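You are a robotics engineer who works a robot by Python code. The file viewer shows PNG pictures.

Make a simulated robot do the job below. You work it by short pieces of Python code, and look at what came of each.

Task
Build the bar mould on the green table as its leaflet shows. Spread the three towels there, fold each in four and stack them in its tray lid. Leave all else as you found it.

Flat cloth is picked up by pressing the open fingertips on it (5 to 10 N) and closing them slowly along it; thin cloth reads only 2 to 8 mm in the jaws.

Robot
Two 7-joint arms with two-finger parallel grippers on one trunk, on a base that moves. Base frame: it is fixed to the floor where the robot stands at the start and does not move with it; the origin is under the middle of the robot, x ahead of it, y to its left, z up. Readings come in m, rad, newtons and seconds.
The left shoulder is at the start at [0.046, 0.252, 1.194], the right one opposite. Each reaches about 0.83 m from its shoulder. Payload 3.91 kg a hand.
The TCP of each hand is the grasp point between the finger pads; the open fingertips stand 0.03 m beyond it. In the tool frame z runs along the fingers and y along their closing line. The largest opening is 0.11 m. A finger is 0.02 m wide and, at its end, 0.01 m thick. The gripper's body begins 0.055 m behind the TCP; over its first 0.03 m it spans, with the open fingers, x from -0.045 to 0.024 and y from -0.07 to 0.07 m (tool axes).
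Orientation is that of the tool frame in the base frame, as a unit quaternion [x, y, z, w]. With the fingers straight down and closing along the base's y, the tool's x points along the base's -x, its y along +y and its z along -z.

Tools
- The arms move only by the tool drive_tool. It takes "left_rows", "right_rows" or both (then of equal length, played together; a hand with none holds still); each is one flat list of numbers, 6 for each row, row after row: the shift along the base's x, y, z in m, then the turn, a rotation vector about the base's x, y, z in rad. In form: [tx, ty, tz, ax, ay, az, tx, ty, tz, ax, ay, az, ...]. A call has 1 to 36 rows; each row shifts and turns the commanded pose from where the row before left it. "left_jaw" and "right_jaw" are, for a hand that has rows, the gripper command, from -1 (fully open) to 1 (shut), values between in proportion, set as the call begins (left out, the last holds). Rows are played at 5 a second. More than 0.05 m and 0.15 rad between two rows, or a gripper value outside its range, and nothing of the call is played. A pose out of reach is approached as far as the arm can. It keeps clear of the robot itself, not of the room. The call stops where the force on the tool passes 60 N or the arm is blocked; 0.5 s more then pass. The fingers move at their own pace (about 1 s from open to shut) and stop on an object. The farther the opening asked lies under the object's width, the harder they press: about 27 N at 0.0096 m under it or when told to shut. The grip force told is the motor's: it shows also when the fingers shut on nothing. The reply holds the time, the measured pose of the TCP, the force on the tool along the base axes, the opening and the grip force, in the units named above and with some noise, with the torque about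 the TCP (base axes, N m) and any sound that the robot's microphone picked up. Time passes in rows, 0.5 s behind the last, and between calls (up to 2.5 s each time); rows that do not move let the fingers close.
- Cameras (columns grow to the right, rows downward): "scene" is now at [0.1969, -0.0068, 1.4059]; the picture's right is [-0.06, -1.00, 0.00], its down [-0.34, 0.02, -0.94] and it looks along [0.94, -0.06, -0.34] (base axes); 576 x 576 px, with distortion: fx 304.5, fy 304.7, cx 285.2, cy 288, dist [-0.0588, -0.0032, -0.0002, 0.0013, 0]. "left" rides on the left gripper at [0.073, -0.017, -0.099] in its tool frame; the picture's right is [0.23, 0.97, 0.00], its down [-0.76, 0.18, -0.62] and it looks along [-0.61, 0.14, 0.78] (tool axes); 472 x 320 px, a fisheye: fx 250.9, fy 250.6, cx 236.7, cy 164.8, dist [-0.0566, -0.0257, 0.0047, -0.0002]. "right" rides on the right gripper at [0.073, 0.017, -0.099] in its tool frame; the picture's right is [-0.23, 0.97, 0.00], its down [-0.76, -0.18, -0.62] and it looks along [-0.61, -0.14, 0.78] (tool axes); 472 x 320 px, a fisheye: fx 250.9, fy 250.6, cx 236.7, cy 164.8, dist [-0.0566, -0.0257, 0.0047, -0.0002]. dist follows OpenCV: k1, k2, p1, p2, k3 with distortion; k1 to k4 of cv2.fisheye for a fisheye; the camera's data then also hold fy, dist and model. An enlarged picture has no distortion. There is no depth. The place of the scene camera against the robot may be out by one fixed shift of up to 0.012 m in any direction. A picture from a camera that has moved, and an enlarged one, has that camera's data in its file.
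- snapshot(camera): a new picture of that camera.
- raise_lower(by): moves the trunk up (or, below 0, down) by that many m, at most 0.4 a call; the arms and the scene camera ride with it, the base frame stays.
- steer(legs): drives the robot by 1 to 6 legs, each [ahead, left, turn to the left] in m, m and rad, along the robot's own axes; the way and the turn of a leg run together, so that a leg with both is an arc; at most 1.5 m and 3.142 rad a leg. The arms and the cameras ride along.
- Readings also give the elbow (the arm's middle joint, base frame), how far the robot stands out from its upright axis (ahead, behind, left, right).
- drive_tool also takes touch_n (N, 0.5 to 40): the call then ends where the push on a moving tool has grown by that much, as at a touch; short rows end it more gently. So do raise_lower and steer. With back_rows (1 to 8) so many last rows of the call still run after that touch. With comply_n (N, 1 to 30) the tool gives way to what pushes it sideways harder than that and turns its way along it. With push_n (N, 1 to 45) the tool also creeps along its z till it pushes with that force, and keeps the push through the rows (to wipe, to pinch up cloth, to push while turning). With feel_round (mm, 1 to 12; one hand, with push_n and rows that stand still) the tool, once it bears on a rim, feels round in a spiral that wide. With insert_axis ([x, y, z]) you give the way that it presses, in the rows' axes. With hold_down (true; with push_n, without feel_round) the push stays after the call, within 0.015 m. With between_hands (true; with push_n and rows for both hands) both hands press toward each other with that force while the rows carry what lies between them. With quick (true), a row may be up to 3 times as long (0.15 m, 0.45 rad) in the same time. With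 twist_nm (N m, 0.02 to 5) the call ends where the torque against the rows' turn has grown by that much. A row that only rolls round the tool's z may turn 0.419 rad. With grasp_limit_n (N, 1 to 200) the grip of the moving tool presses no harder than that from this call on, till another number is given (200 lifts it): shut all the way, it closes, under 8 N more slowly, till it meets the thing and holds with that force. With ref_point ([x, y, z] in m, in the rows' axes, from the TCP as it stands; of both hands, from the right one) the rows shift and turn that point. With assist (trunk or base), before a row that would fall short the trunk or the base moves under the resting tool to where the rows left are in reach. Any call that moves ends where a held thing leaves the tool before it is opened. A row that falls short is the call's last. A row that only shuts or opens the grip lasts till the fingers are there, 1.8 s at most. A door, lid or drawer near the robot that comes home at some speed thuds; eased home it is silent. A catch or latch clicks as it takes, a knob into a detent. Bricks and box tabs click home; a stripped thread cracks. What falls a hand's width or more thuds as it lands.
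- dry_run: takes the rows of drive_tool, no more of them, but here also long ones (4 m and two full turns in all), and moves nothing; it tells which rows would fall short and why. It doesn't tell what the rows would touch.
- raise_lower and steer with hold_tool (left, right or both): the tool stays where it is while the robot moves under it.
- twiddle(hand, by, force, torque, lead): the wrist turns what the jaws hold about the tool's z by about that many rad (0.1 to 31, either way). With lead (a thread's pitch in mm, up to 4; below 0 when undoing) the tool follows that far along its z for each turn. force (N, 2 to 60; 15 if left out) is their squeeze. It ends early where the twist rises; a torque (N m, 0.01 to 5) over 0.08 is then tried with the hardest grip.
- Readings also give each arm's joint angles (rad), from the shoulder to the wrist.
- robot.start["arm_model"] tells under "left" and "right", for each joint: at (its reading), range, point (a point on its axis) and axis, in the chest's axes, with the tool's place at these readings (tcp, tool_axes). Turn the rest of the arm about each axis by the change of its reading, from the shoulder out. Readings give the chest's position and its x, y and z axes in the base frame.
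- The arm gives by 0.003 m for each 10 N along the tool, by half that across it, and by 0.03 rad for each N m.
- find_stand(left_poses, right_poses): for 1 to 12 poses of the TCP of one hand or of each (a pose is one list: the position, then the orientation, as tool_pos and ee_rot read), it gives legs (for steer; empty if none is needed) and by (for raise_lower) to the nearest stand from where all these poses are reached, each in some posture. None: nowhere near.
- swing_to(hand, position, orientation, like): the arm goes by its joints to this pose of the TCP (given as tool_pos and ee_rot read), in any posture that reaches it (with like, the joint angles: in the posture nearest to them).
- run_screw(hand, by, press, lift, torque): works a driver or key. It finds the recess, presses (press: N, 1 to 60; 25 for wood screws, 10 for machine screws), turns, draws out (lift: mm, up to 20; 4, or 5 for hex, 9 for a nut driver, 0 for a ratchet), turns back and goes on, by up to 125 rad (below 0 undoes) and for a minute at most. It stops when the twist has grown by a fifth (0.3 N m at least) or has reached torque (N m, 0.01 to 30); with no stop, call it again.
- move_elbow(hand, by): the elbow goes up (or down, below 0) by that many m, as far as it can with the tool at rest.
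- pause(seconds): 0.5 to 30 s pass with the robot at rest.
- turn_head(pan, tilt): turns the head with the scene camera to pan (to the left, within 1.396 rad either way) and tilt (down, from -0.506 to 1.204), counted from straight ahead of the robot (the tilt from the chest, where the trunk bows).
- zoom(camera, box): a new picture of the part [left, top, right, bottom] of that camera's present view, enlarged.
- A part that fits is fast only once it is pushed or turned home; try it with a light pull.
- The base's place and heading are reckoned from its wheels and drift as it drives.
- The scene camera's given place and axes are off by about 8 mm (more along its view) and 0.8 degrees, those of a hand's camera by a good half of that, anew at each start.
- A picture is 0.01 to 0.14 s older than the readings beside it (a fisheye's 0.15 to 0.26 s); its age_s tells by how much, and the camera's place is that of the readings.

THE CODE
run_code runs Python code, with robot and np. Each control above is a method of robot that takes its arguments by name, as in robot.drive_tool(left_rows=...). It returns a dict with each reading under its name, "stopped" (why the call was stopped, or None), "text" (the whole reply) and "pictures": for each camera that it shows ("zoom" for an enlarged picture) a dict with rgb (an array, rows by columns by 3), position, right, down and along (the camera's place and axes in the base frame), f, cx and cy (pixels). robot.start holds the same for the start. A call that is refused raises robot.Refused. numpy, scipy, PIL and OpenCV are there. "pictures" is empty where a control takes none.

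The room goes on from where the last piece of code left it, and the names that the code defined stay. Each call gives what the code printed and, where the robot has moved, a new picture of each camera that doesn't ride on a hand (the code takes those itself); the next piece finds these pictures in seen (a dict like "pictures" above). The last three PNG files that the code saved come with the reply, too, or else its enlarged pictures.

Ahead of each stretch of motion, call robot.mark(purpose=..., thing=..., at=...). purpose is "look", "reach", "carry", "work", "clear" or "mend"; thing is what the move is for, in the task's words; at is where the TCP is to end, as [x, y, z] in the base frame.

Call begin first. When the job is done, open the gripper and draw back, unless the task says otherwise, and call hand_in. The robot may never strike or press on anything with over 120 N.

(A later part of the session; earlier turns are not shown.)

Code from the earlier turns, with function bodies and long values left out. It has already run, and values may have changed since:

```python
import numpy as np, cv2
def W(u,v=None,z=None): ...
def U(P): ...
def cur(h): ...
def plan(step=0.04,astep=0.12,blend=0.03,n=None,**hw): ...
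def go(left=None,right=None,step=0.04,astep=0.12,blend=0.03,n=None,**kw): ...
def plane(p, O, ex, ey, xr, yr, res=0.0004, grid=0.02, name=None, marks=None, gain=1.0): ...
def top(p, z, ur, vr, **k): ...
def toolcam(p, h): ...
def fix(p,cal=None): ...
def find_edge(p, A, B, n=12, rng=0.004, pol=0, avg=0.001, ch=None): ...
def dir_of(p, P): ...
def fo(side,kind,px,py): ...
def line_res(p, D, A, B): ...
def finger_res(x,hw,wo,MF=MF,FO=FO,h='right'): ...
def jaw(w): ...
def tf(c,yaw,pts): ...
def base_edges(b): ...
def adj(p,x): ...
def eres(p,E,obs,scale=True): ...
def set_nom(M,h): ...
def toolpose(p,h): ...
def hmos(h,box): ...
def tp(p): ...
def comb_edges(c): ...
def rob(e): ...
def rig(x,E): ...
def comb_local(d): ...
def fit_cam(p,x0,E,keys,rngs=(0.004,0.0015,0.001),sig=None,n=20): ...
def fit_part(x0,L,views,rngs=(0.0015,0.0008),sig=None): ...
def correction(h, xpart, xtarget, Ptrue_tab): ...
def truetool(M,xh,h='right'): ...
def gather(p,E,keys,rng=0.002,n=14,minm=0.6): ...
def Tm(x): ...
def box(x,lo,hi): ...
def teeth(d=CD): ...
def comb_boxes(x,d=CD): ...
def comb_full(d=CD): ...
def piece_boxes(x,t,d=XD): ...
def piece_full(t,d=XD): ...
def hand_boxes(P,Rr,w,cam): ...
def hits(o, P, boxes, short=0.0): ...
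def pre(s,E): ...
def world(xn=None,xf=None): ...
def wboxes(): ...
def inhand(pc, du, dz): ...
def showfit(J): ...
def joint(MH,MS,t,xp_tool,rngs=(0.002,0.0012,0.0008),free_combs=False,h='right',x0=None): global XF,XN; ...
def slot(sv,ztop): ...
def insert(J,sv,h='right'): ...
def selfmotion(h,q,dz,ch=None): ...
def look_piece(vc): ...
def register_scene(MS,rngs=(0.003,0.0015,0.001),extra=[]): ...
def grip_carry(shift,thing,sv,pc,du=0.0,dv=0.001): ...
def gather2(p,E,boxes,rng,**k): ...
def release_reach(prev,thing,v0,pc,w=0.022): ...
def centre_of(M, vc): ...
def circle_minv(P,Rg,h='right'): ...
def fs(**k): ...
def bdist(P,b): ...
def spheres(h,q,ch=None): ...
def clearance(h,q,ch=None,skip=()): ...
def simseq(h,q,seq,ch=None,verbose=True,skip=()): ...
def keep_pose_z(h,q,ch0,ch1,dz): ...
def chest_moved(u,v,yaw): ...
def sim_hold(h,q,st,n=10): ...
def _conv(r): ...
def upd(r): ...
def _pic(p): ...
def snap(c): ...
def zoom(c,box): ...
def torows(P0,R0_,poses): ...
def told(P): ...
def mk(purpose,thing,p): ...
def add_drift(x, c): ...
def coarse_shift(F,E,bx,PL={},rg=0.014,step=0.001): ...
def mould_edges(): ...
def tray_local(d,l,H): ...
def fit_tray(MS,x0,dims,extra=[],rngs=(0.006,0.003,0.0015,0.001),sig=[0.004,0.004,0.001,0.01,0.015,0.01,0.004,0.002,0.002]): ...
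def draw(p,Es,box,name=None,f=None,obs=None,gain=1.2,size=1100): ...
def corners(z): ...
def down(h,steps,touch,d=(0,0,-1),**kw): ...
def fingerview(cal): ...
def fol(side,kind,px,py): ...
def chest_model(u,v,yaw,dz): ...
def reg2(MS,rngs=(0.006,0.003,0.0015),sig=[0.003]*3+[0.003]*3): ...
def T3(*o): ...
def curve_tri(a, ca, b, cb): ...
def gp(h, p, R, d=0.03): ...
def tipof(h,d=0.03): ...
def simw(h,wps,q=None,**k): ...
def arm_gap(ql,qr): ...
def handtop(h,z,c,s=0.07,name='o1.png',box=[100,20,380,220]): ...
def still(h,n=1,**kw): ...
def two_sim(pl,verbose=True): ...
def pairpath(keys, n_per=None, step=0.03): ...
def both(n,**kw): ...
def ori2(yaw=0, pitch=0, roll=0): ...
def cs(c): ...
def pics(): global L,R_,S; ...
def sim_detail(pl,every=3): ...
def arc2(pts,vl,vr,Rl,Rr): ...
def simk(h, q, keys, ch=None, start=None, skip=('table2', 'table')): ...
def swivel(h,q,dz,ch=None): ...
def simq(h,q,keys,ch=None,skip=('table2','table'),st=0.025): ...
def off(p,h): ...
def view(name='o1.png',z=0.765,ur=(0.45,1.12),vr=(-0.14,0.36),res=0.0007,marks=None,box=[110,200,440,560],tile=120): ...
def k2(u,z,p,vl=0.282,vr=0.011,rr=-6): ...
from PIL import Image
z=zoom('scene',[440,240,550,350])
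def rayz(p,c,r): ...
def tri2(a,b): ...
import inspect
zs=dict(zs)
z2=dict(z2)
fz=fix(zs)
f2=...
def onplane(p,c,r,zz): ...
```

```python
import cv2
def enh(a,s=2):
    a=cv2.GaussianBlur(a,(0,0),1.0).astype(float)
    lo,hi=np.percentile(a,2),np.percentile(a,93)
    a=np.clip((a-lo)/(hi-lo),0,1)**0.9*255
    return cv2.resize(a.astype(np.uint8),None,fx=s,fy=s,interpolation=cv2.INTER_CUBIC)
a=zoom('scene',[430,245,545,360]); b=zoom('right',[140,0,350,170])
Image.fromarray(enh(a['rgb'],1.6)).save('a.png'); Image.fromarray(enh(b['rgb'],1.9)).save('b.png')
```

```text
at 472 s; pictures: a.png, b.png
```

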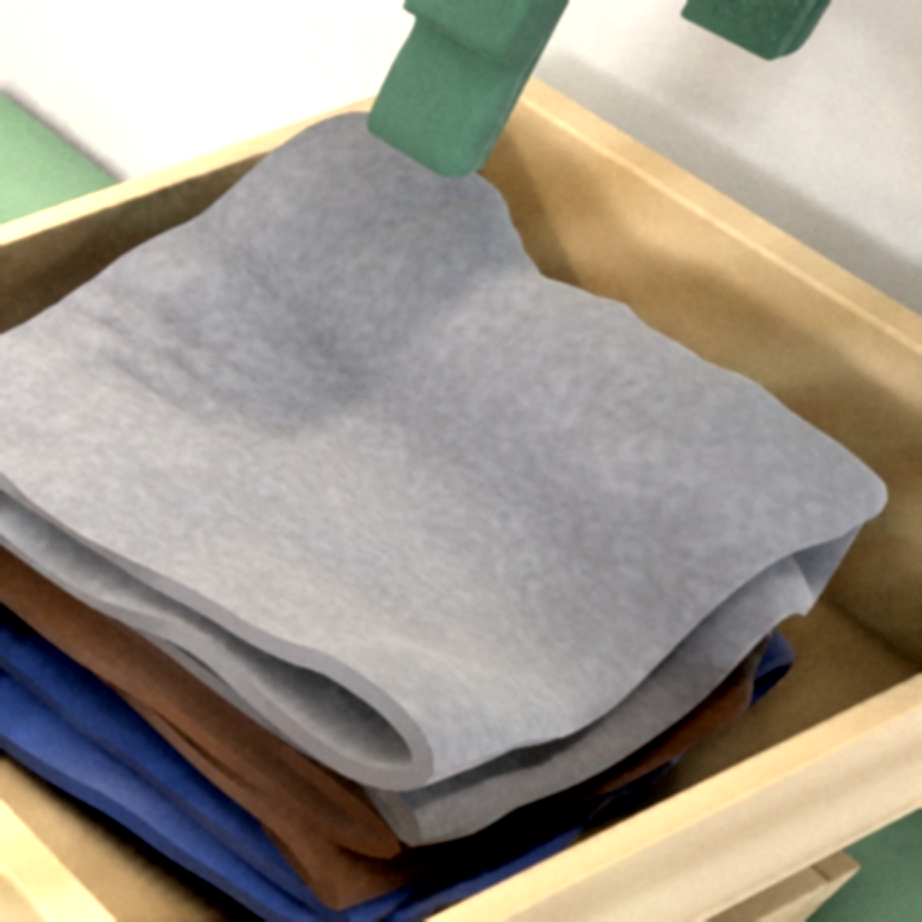

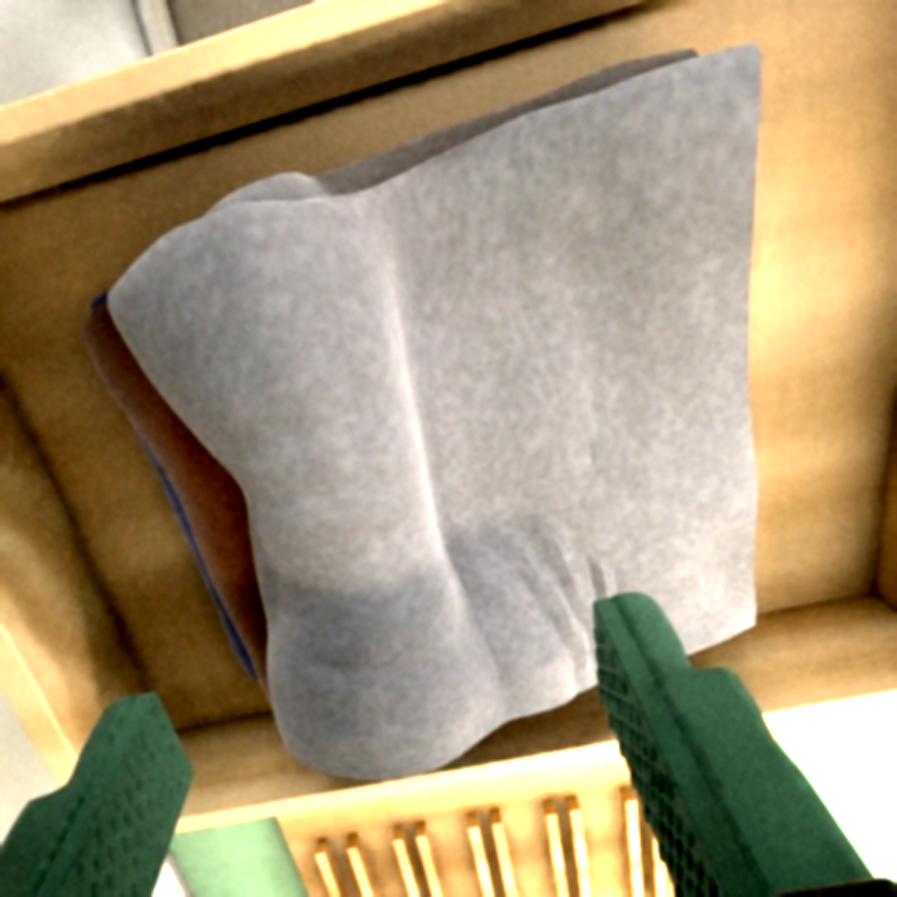

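```python
mk('work','grey towel',(0.622,-0.308,0.917))
R0=ori2(0,-3,0)
r=go(right=[gp('right',(0.612,-0.284,0.99),R0),gp('right',(0.622,-0.29,0.958),R0)],step=0.016,blend=0.012,right_jaw=jaw(0.004))
r=go(right=[gp('right',(0.622,-0.308,0.916),R0)],step=0.005,touch_n=5,hold=2)
print(tipof('right'))
a=zoom('scene',[390,235,570,415]); pics(); Image.fromarray(a['rgb']).save('z.png')
```

```text
t=474.1 stopped=None
 right uvz=[ 0.6236 -0.2905  0.9882] zax=[-0.053  0.    -0.999] yax=[ 0.004  1.    -0.   ] F=[-0.   0.1  0.2] Tq=[-0.03  0.    0.01] w=0.0042 g=0.0 elbow=[ 0.336 -0.357  1.129] q=[ 1.9   1.41 -1.27  1.73  1.59 -1.78  0.32]
  >> right joints allow a turn about the tool's z of: [2.618, -3.316]
t=477.2 stopped=None
 right uvz=[ 0.6246 -0.3075  0.947 ] zax=[-0.053  0.002 -0.999] yax=[-0.004  1.     0.002] F=[0.5 0.7 4.2] Tq=[ 0.05 -0.03 -0.01] w=0.0042 g=0.1 elbow=[ 0.33  -0.358  1.123] q=[ 1.82  1.43 -1.3   1.69  1.56 -1.67  0.26]
  >> left_mean force: [-0.01, 0.39, 0.03] | right_mean force: [0.88, 0.57, 3.76] | right joints allow a turn about the tool's z of: [2.618, -3.142]
[ 0.623  -0.3075  0.917 ]
at 477 s; pictures: scene, l.png, r.png, z.png
```

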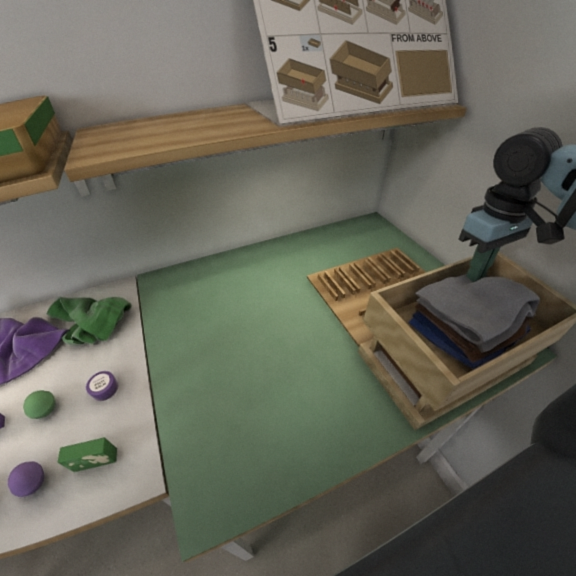

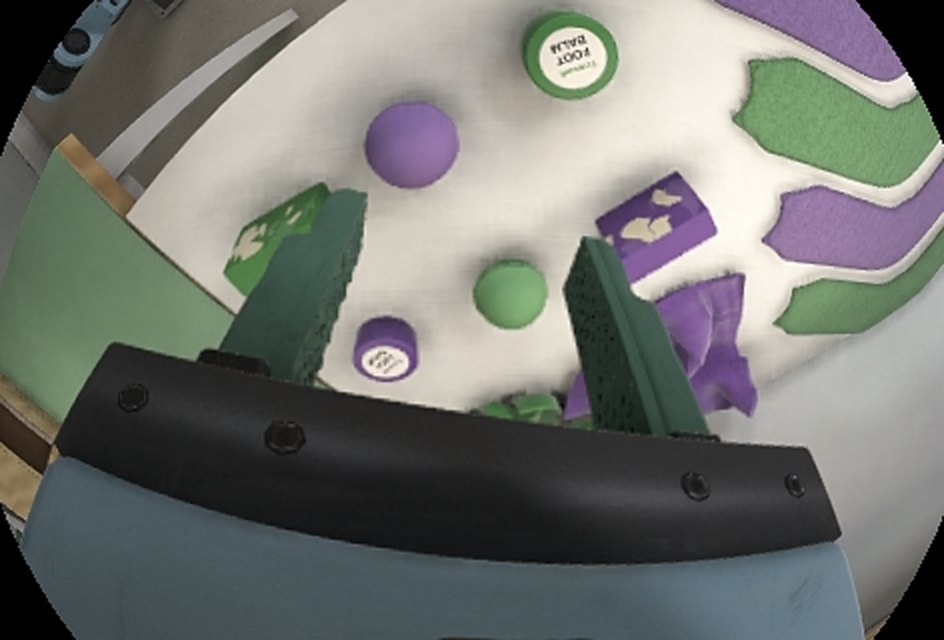

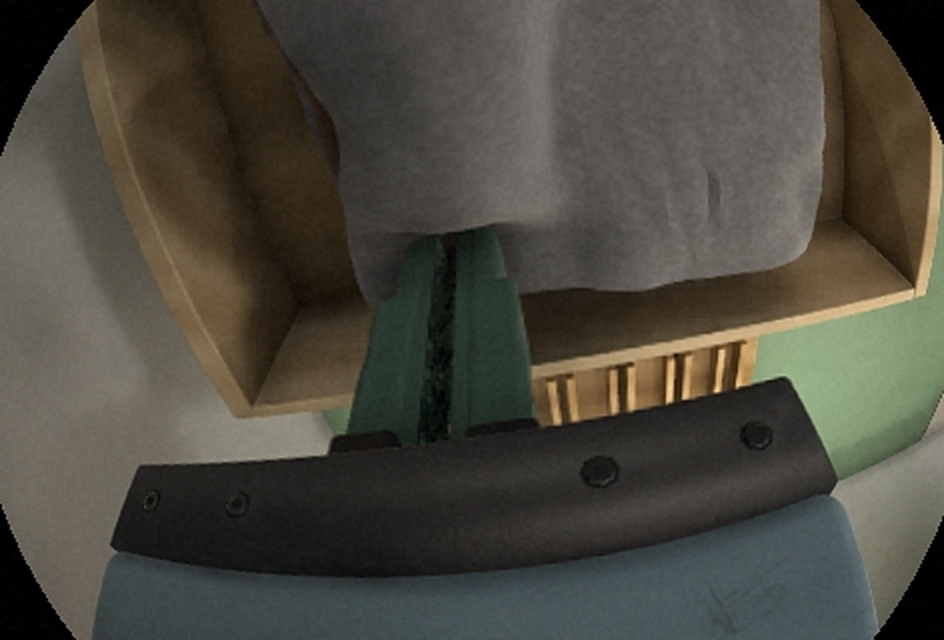

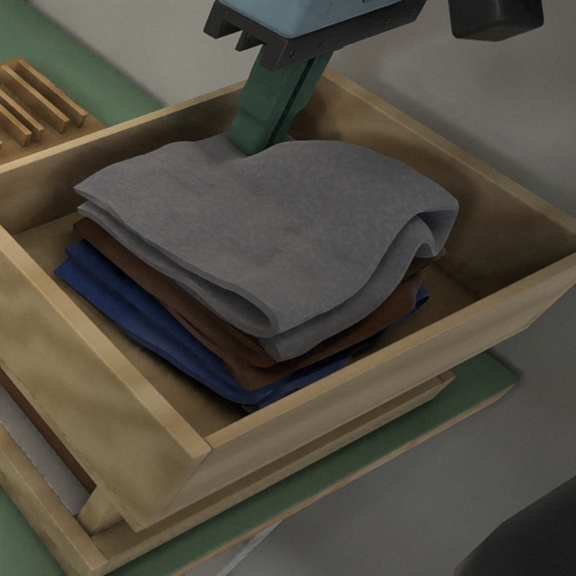

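```python
mk('clear','grey towel',(0.605,-0.285,1.01))
r=go(right=[gp('right',(0.622,-0.308,0.96),R0),gp('right',(0.605,-0.285,1.01),R0)],step=0.02,blend=0.015,hold=1)
a=zoom('scene',[430,245,545,360]); b=zoom('right',[120,0,350,180]); c=zoom('scene',[390,235,570,415])
Image.fromarray(enh(a['rgb'],1.6)).save('a.png'); Image.fromarray(enh(b['rgb'],1.9)).save('b.png'); Image.fromarray(c['rgb']).save('z.png')
```

```text
t=479.0 stopped=None
 right uvz=[ 0.6059 -0.2859  1.0387] zax=[-0.052 -0.002 -0.999] yax=[-0.006  1.    -0.002] F=[ 0.1 -0.3 -0.1] Tq=[ 0.04  0.02 -0.01] w=0.0042 g=0.1 elbow=[ 0.331 -0.358  1.136] q=[ 1.94  1.43 -1.16  1.77  1.64 -1.92  0.35]
  >> right joints allow a turn about the tool's z of: [2.618, -3.316]
at 479 s; pictures: scene, a.png, b.png, z.png
```

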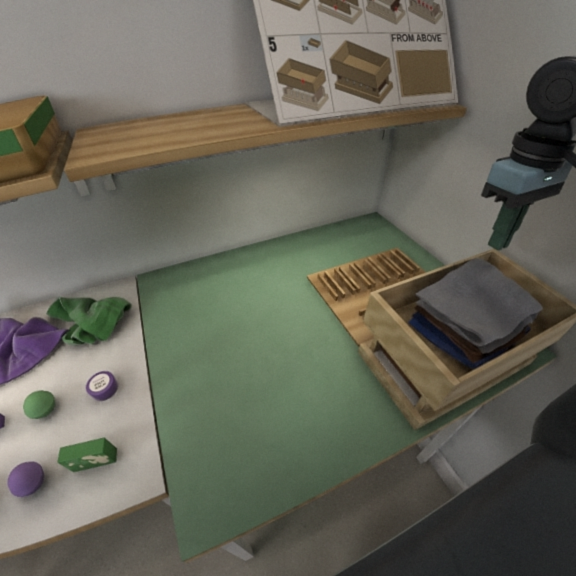

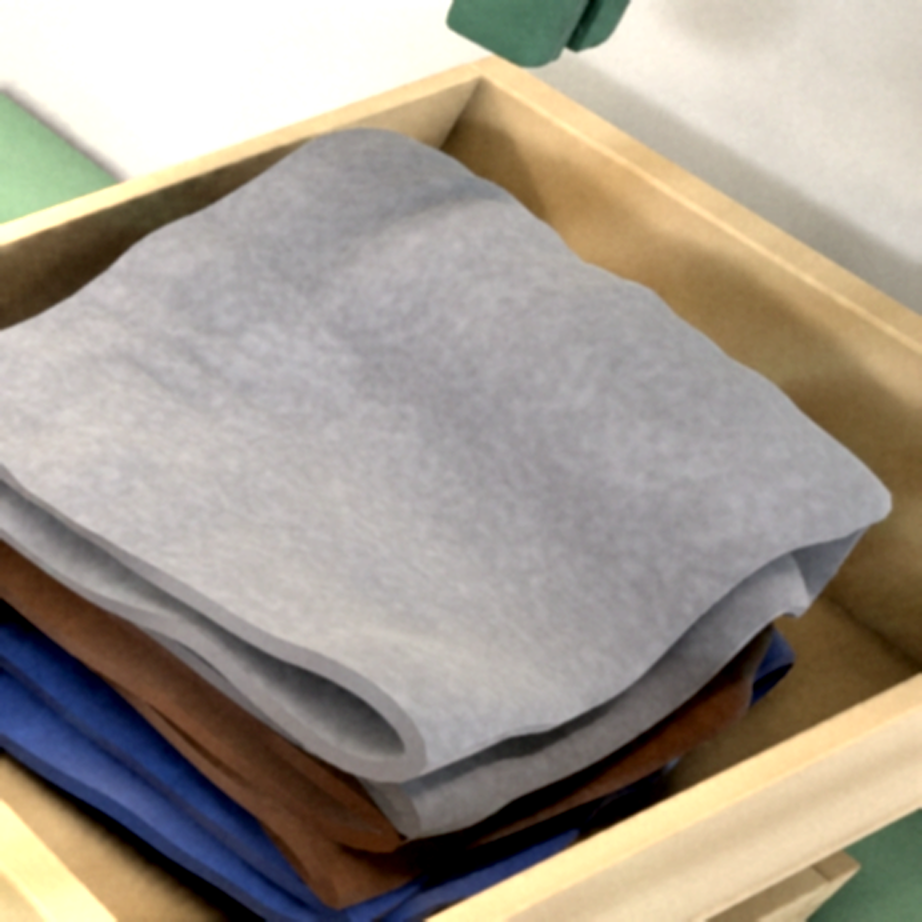

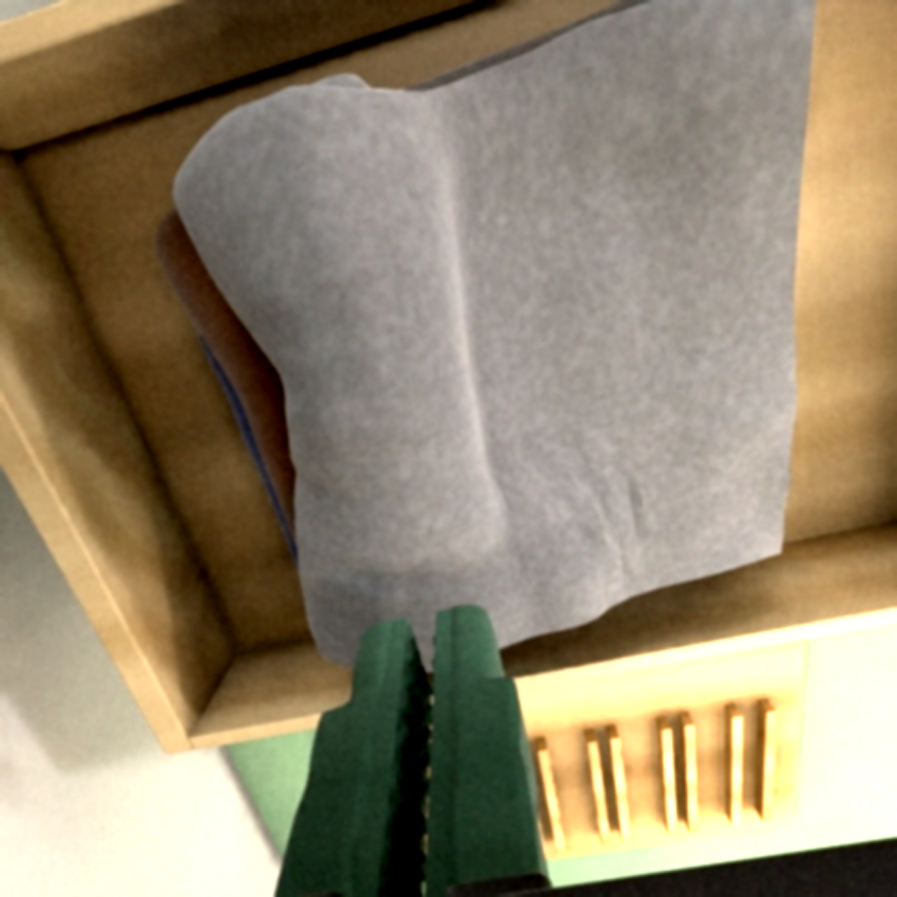

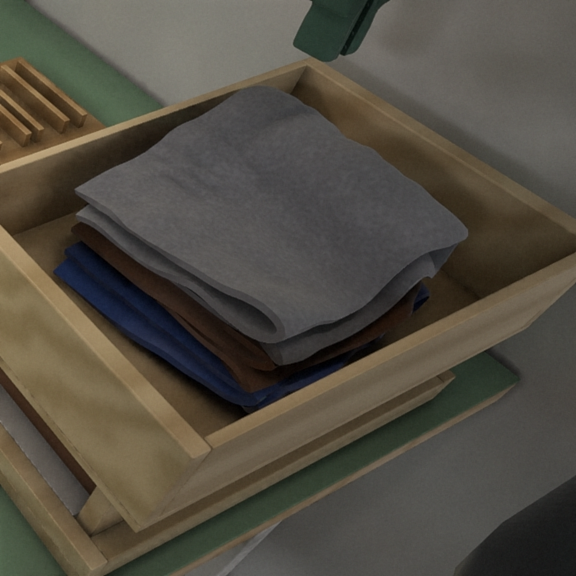

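```python
Rb=ori2(10,-3,0)
q=cur.get('right_joint angles') if isinstance(cur,dict) else None
try:
    print(simk('right',np.array(r['right_joint angles']),[('a',(0.60,-0.2,1.035),R0),('b',(0.585,-0.02,1.04),R0)]))
except Exception as ex: print('ERR',ex)
rows=plan(right=[gp('right',(0.60,-0.22,1.035),R0),gp('right',(0.585,-0.02,1.04),R0)],step=0.04,blend=0.03)
print(type(rows), {k:len(v) for k,v in rows.items()} if isinstance(rows,dict) else len(rows))
```

```text
a        el [ 0.367 -0.348  1.139] q [ 2.    1.31 -1.13  1.93  1.74 -1.99  0.66] clr (0.051, 'elbow', 'wallR') err 0.000 marg 0.02
b        el [ 0.477 -0.281  1.147] q [ 2.06  0.92 -1.16  2.12  1.86 -1.94  1.26] clr (0.064, 'elbow', 'wallR') err 0.000 marg 0.02
[ 2.062   0.923  -1.1606  2.1199  1.8631 -1.9395  1.2631]
<class 'dict'> {'right': 8}
at 479 s; pictures: none, as the robot has not moved
```

```python
mk('clear','towel stack in the tray lid',(0.585,0.0,1.015))
r=go(right=[gp('right',(0.60,-0.22,1.02),R0),gp('right',(0.585,0.0,1.015),R0)],step=0.04,blend=0.03,right_jaw=-1,hold=1)
print(r['text'])
pics(); c=zoom('scene',[345,230,576,461]); Image.fromarray(c['rgb']).save('z.png')
```

```text
t=481.3 stopped=None
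 right uvz=[0.5862 0.0002 1.0453] zax=[-0.055 -0.    -0.999] yax=[ 0.004  1.    -0.   ] F=[ 0.3 -0.3 -0.1] Tq=[0.04 0.04 0.  ] w=0.1094 g=0.1 elbow=[ 0.482 -0.275  1.157] q=[ 2.12  0.9  -1.31  2.14  1.84 -1.82  1.29]
  >> right joints allow a turn about the tool's z of: [1.745, -4.189]
time: 481.3
left_tool_pos: [0.7674, 0.3097, 0.9513]
left_ee_rot: [0.518, 0.851, 0.021, 0.082]
left_force: [0.1, 0.5, 0.3]
left_torque: [-0.06, 0.02, -0.01]
left_gripper_width: 0.0605
left_grip_force: 0.2
left_joint angles: [1.763, 1.148, -1.22, 2.152, 1.384, -1.618, 0.178]
left_elbow: [0.6222, 0.603, 1.097]
right_tool_pos: [0.5587, -0.1779, 1.0453]
right_ee_rot: [0.155, 0.988, 0.004, -0.027]
right_force: [0.2, -0.4, -0.1]
right_torque: [0.05, 0.03, 0.0]
right_gripper_width: 0.1094
right_grip_force: 0.1
right_joint angles: [2.117, 0.902, -1.312, 2.145, 1.838, -1.822, 1.293]
right_elbow: [0.3759, -0.409, 1.157]
right joints allow a turn about the tool's z of: [1.745, -4.189]
trunk travel left (down, up): [-0.395, 0.119]
robot x, y, heading: [0.2472, 0.1542, -0.303]
stands out: [0.5, 0.29, 0.62, 0.57]
chest position: [0.2905, 0.1365, 1.1415]
chest axes: [[0.8487, -0.2668, -0.4566], [0.2999, 0.954, 0.0002], [0.4355, -0.1371, 0.8897]]
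head pan, tilt: [-0.421, 0.761]
at 481 s; pictures: scene, l.png, r.png, z.png
```

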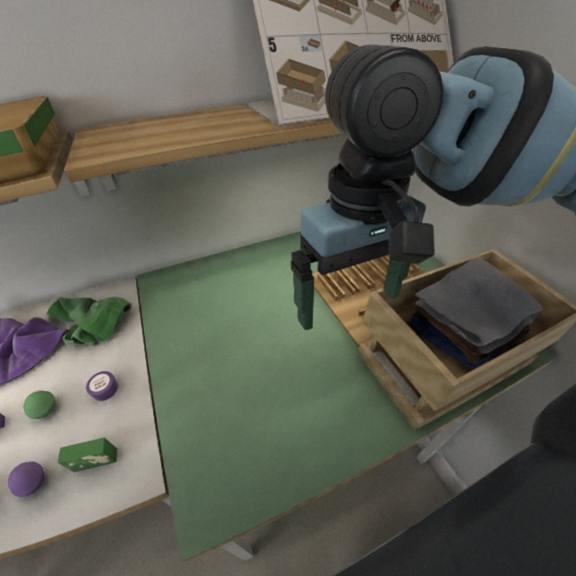

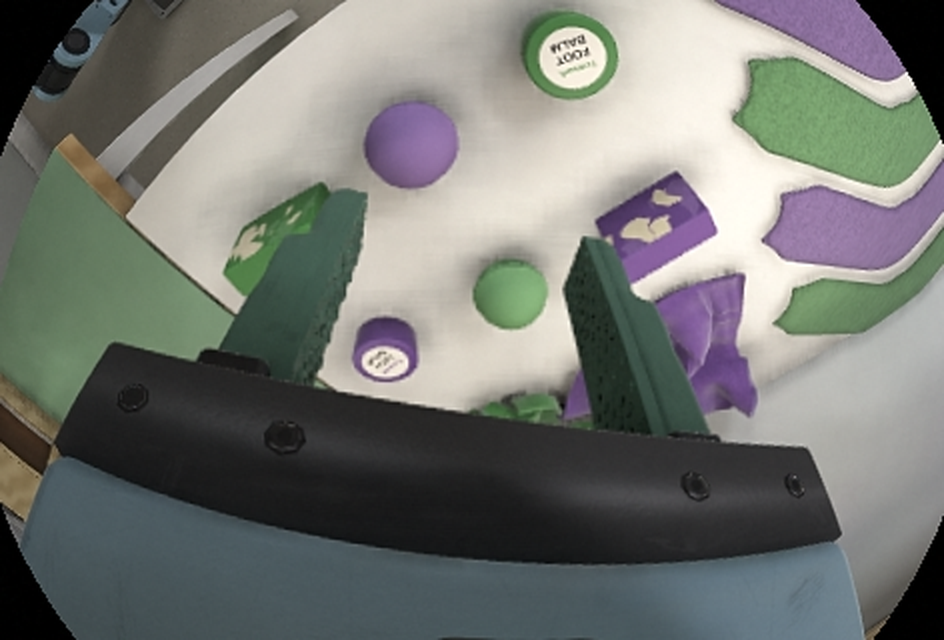

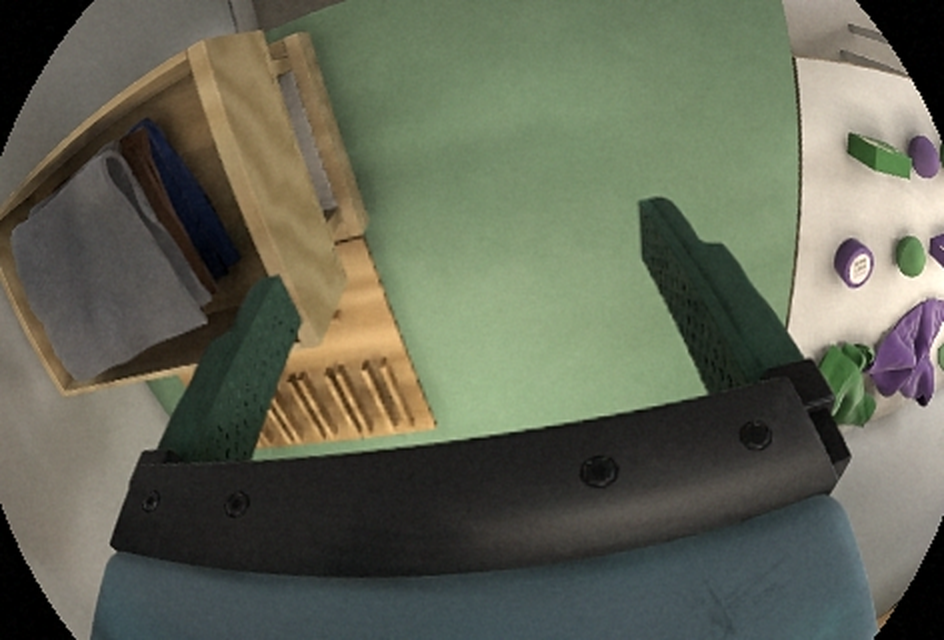

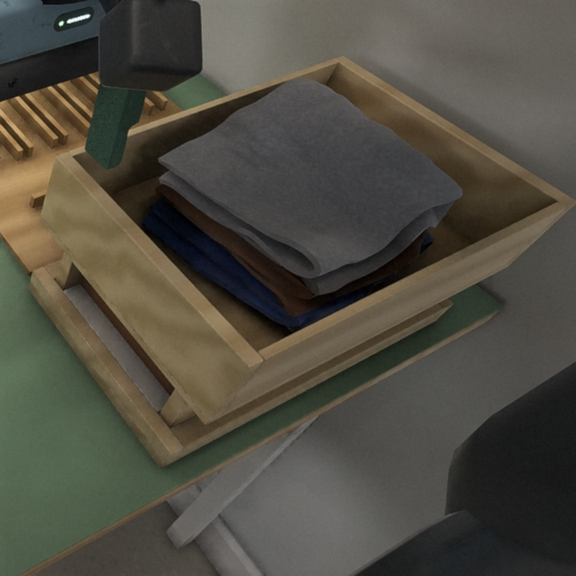

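```python
c=dict(c);c['cam']='scene';fc=fix(c)
P=[onplane(fc,*p,0.923) for p in [(254,367),(575,203),(341,57),(55,156)]]
print(np.round(P,3),np.round(np.mean(P,0),4))
s0=robot.start['pictures']['scene']
Image.fromarray(s0['rgb']).resize((864,864),Image.LANCZOS).save('s0.png')
s1=robot.snapshot(camera='scene')['pictures']['scene']
Image.fromarray(s1['rgb']).resize((864,864),Image.LANCZOS).save('s1.png')
w=zoom('scene',[0,270,200,520]); Image.fromarray(w['rgb']).save('w.png')
```

```text
[[ 0.475 -0.106  0.923]
 [ 0.476 -0.409  0.923]
 [ 0.665 -0.409  0.923]
 [ 0.667 -0.104  0.923]] [ 0.5708 -0.2568  0.923 ]
at 481 s; pictures: s0.png, s1.png, w.png
```

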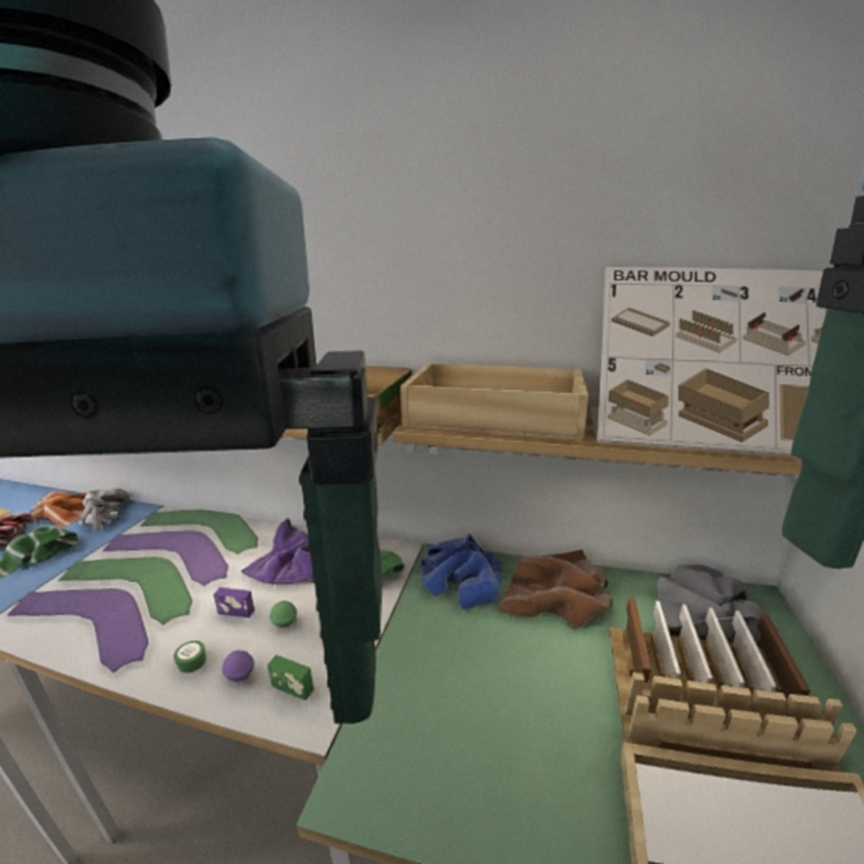

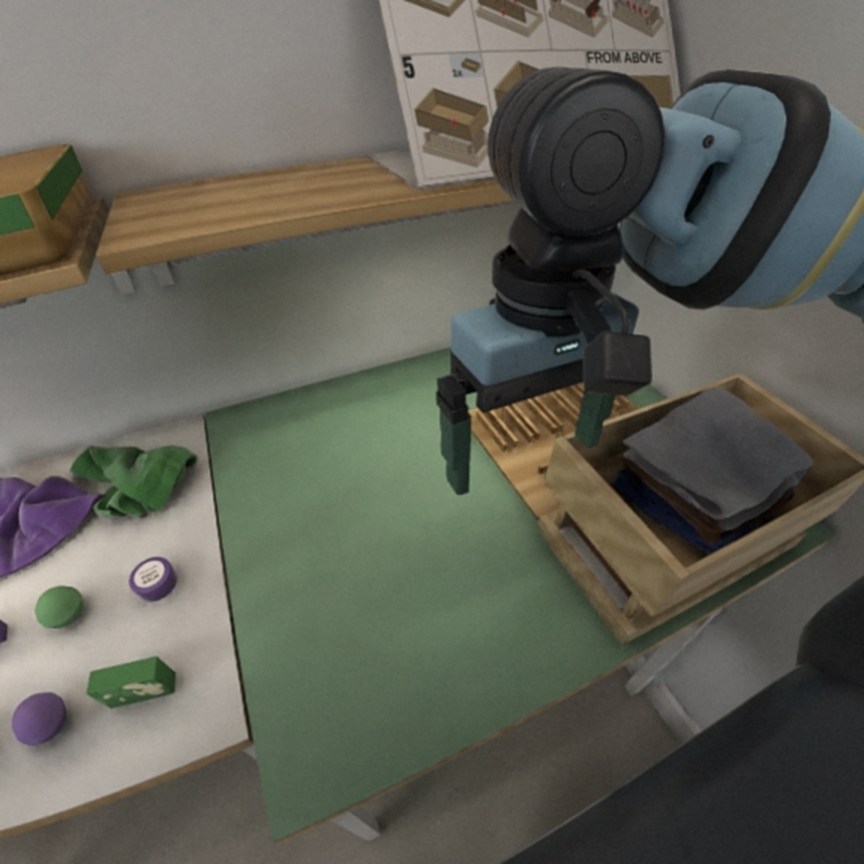

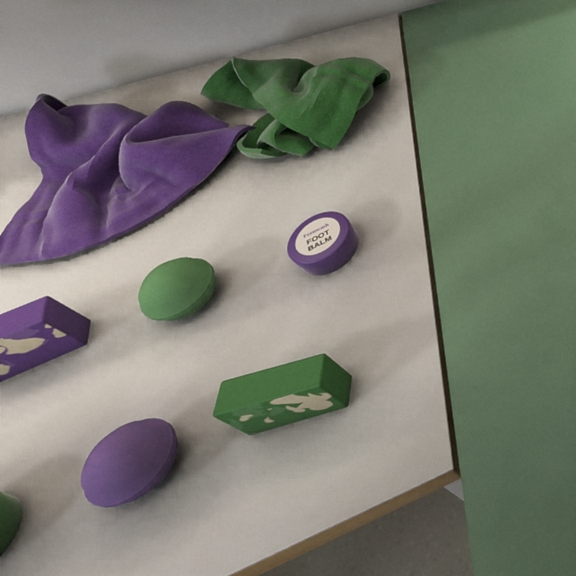

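Request:
hand_in()

```text
Handed in.
```

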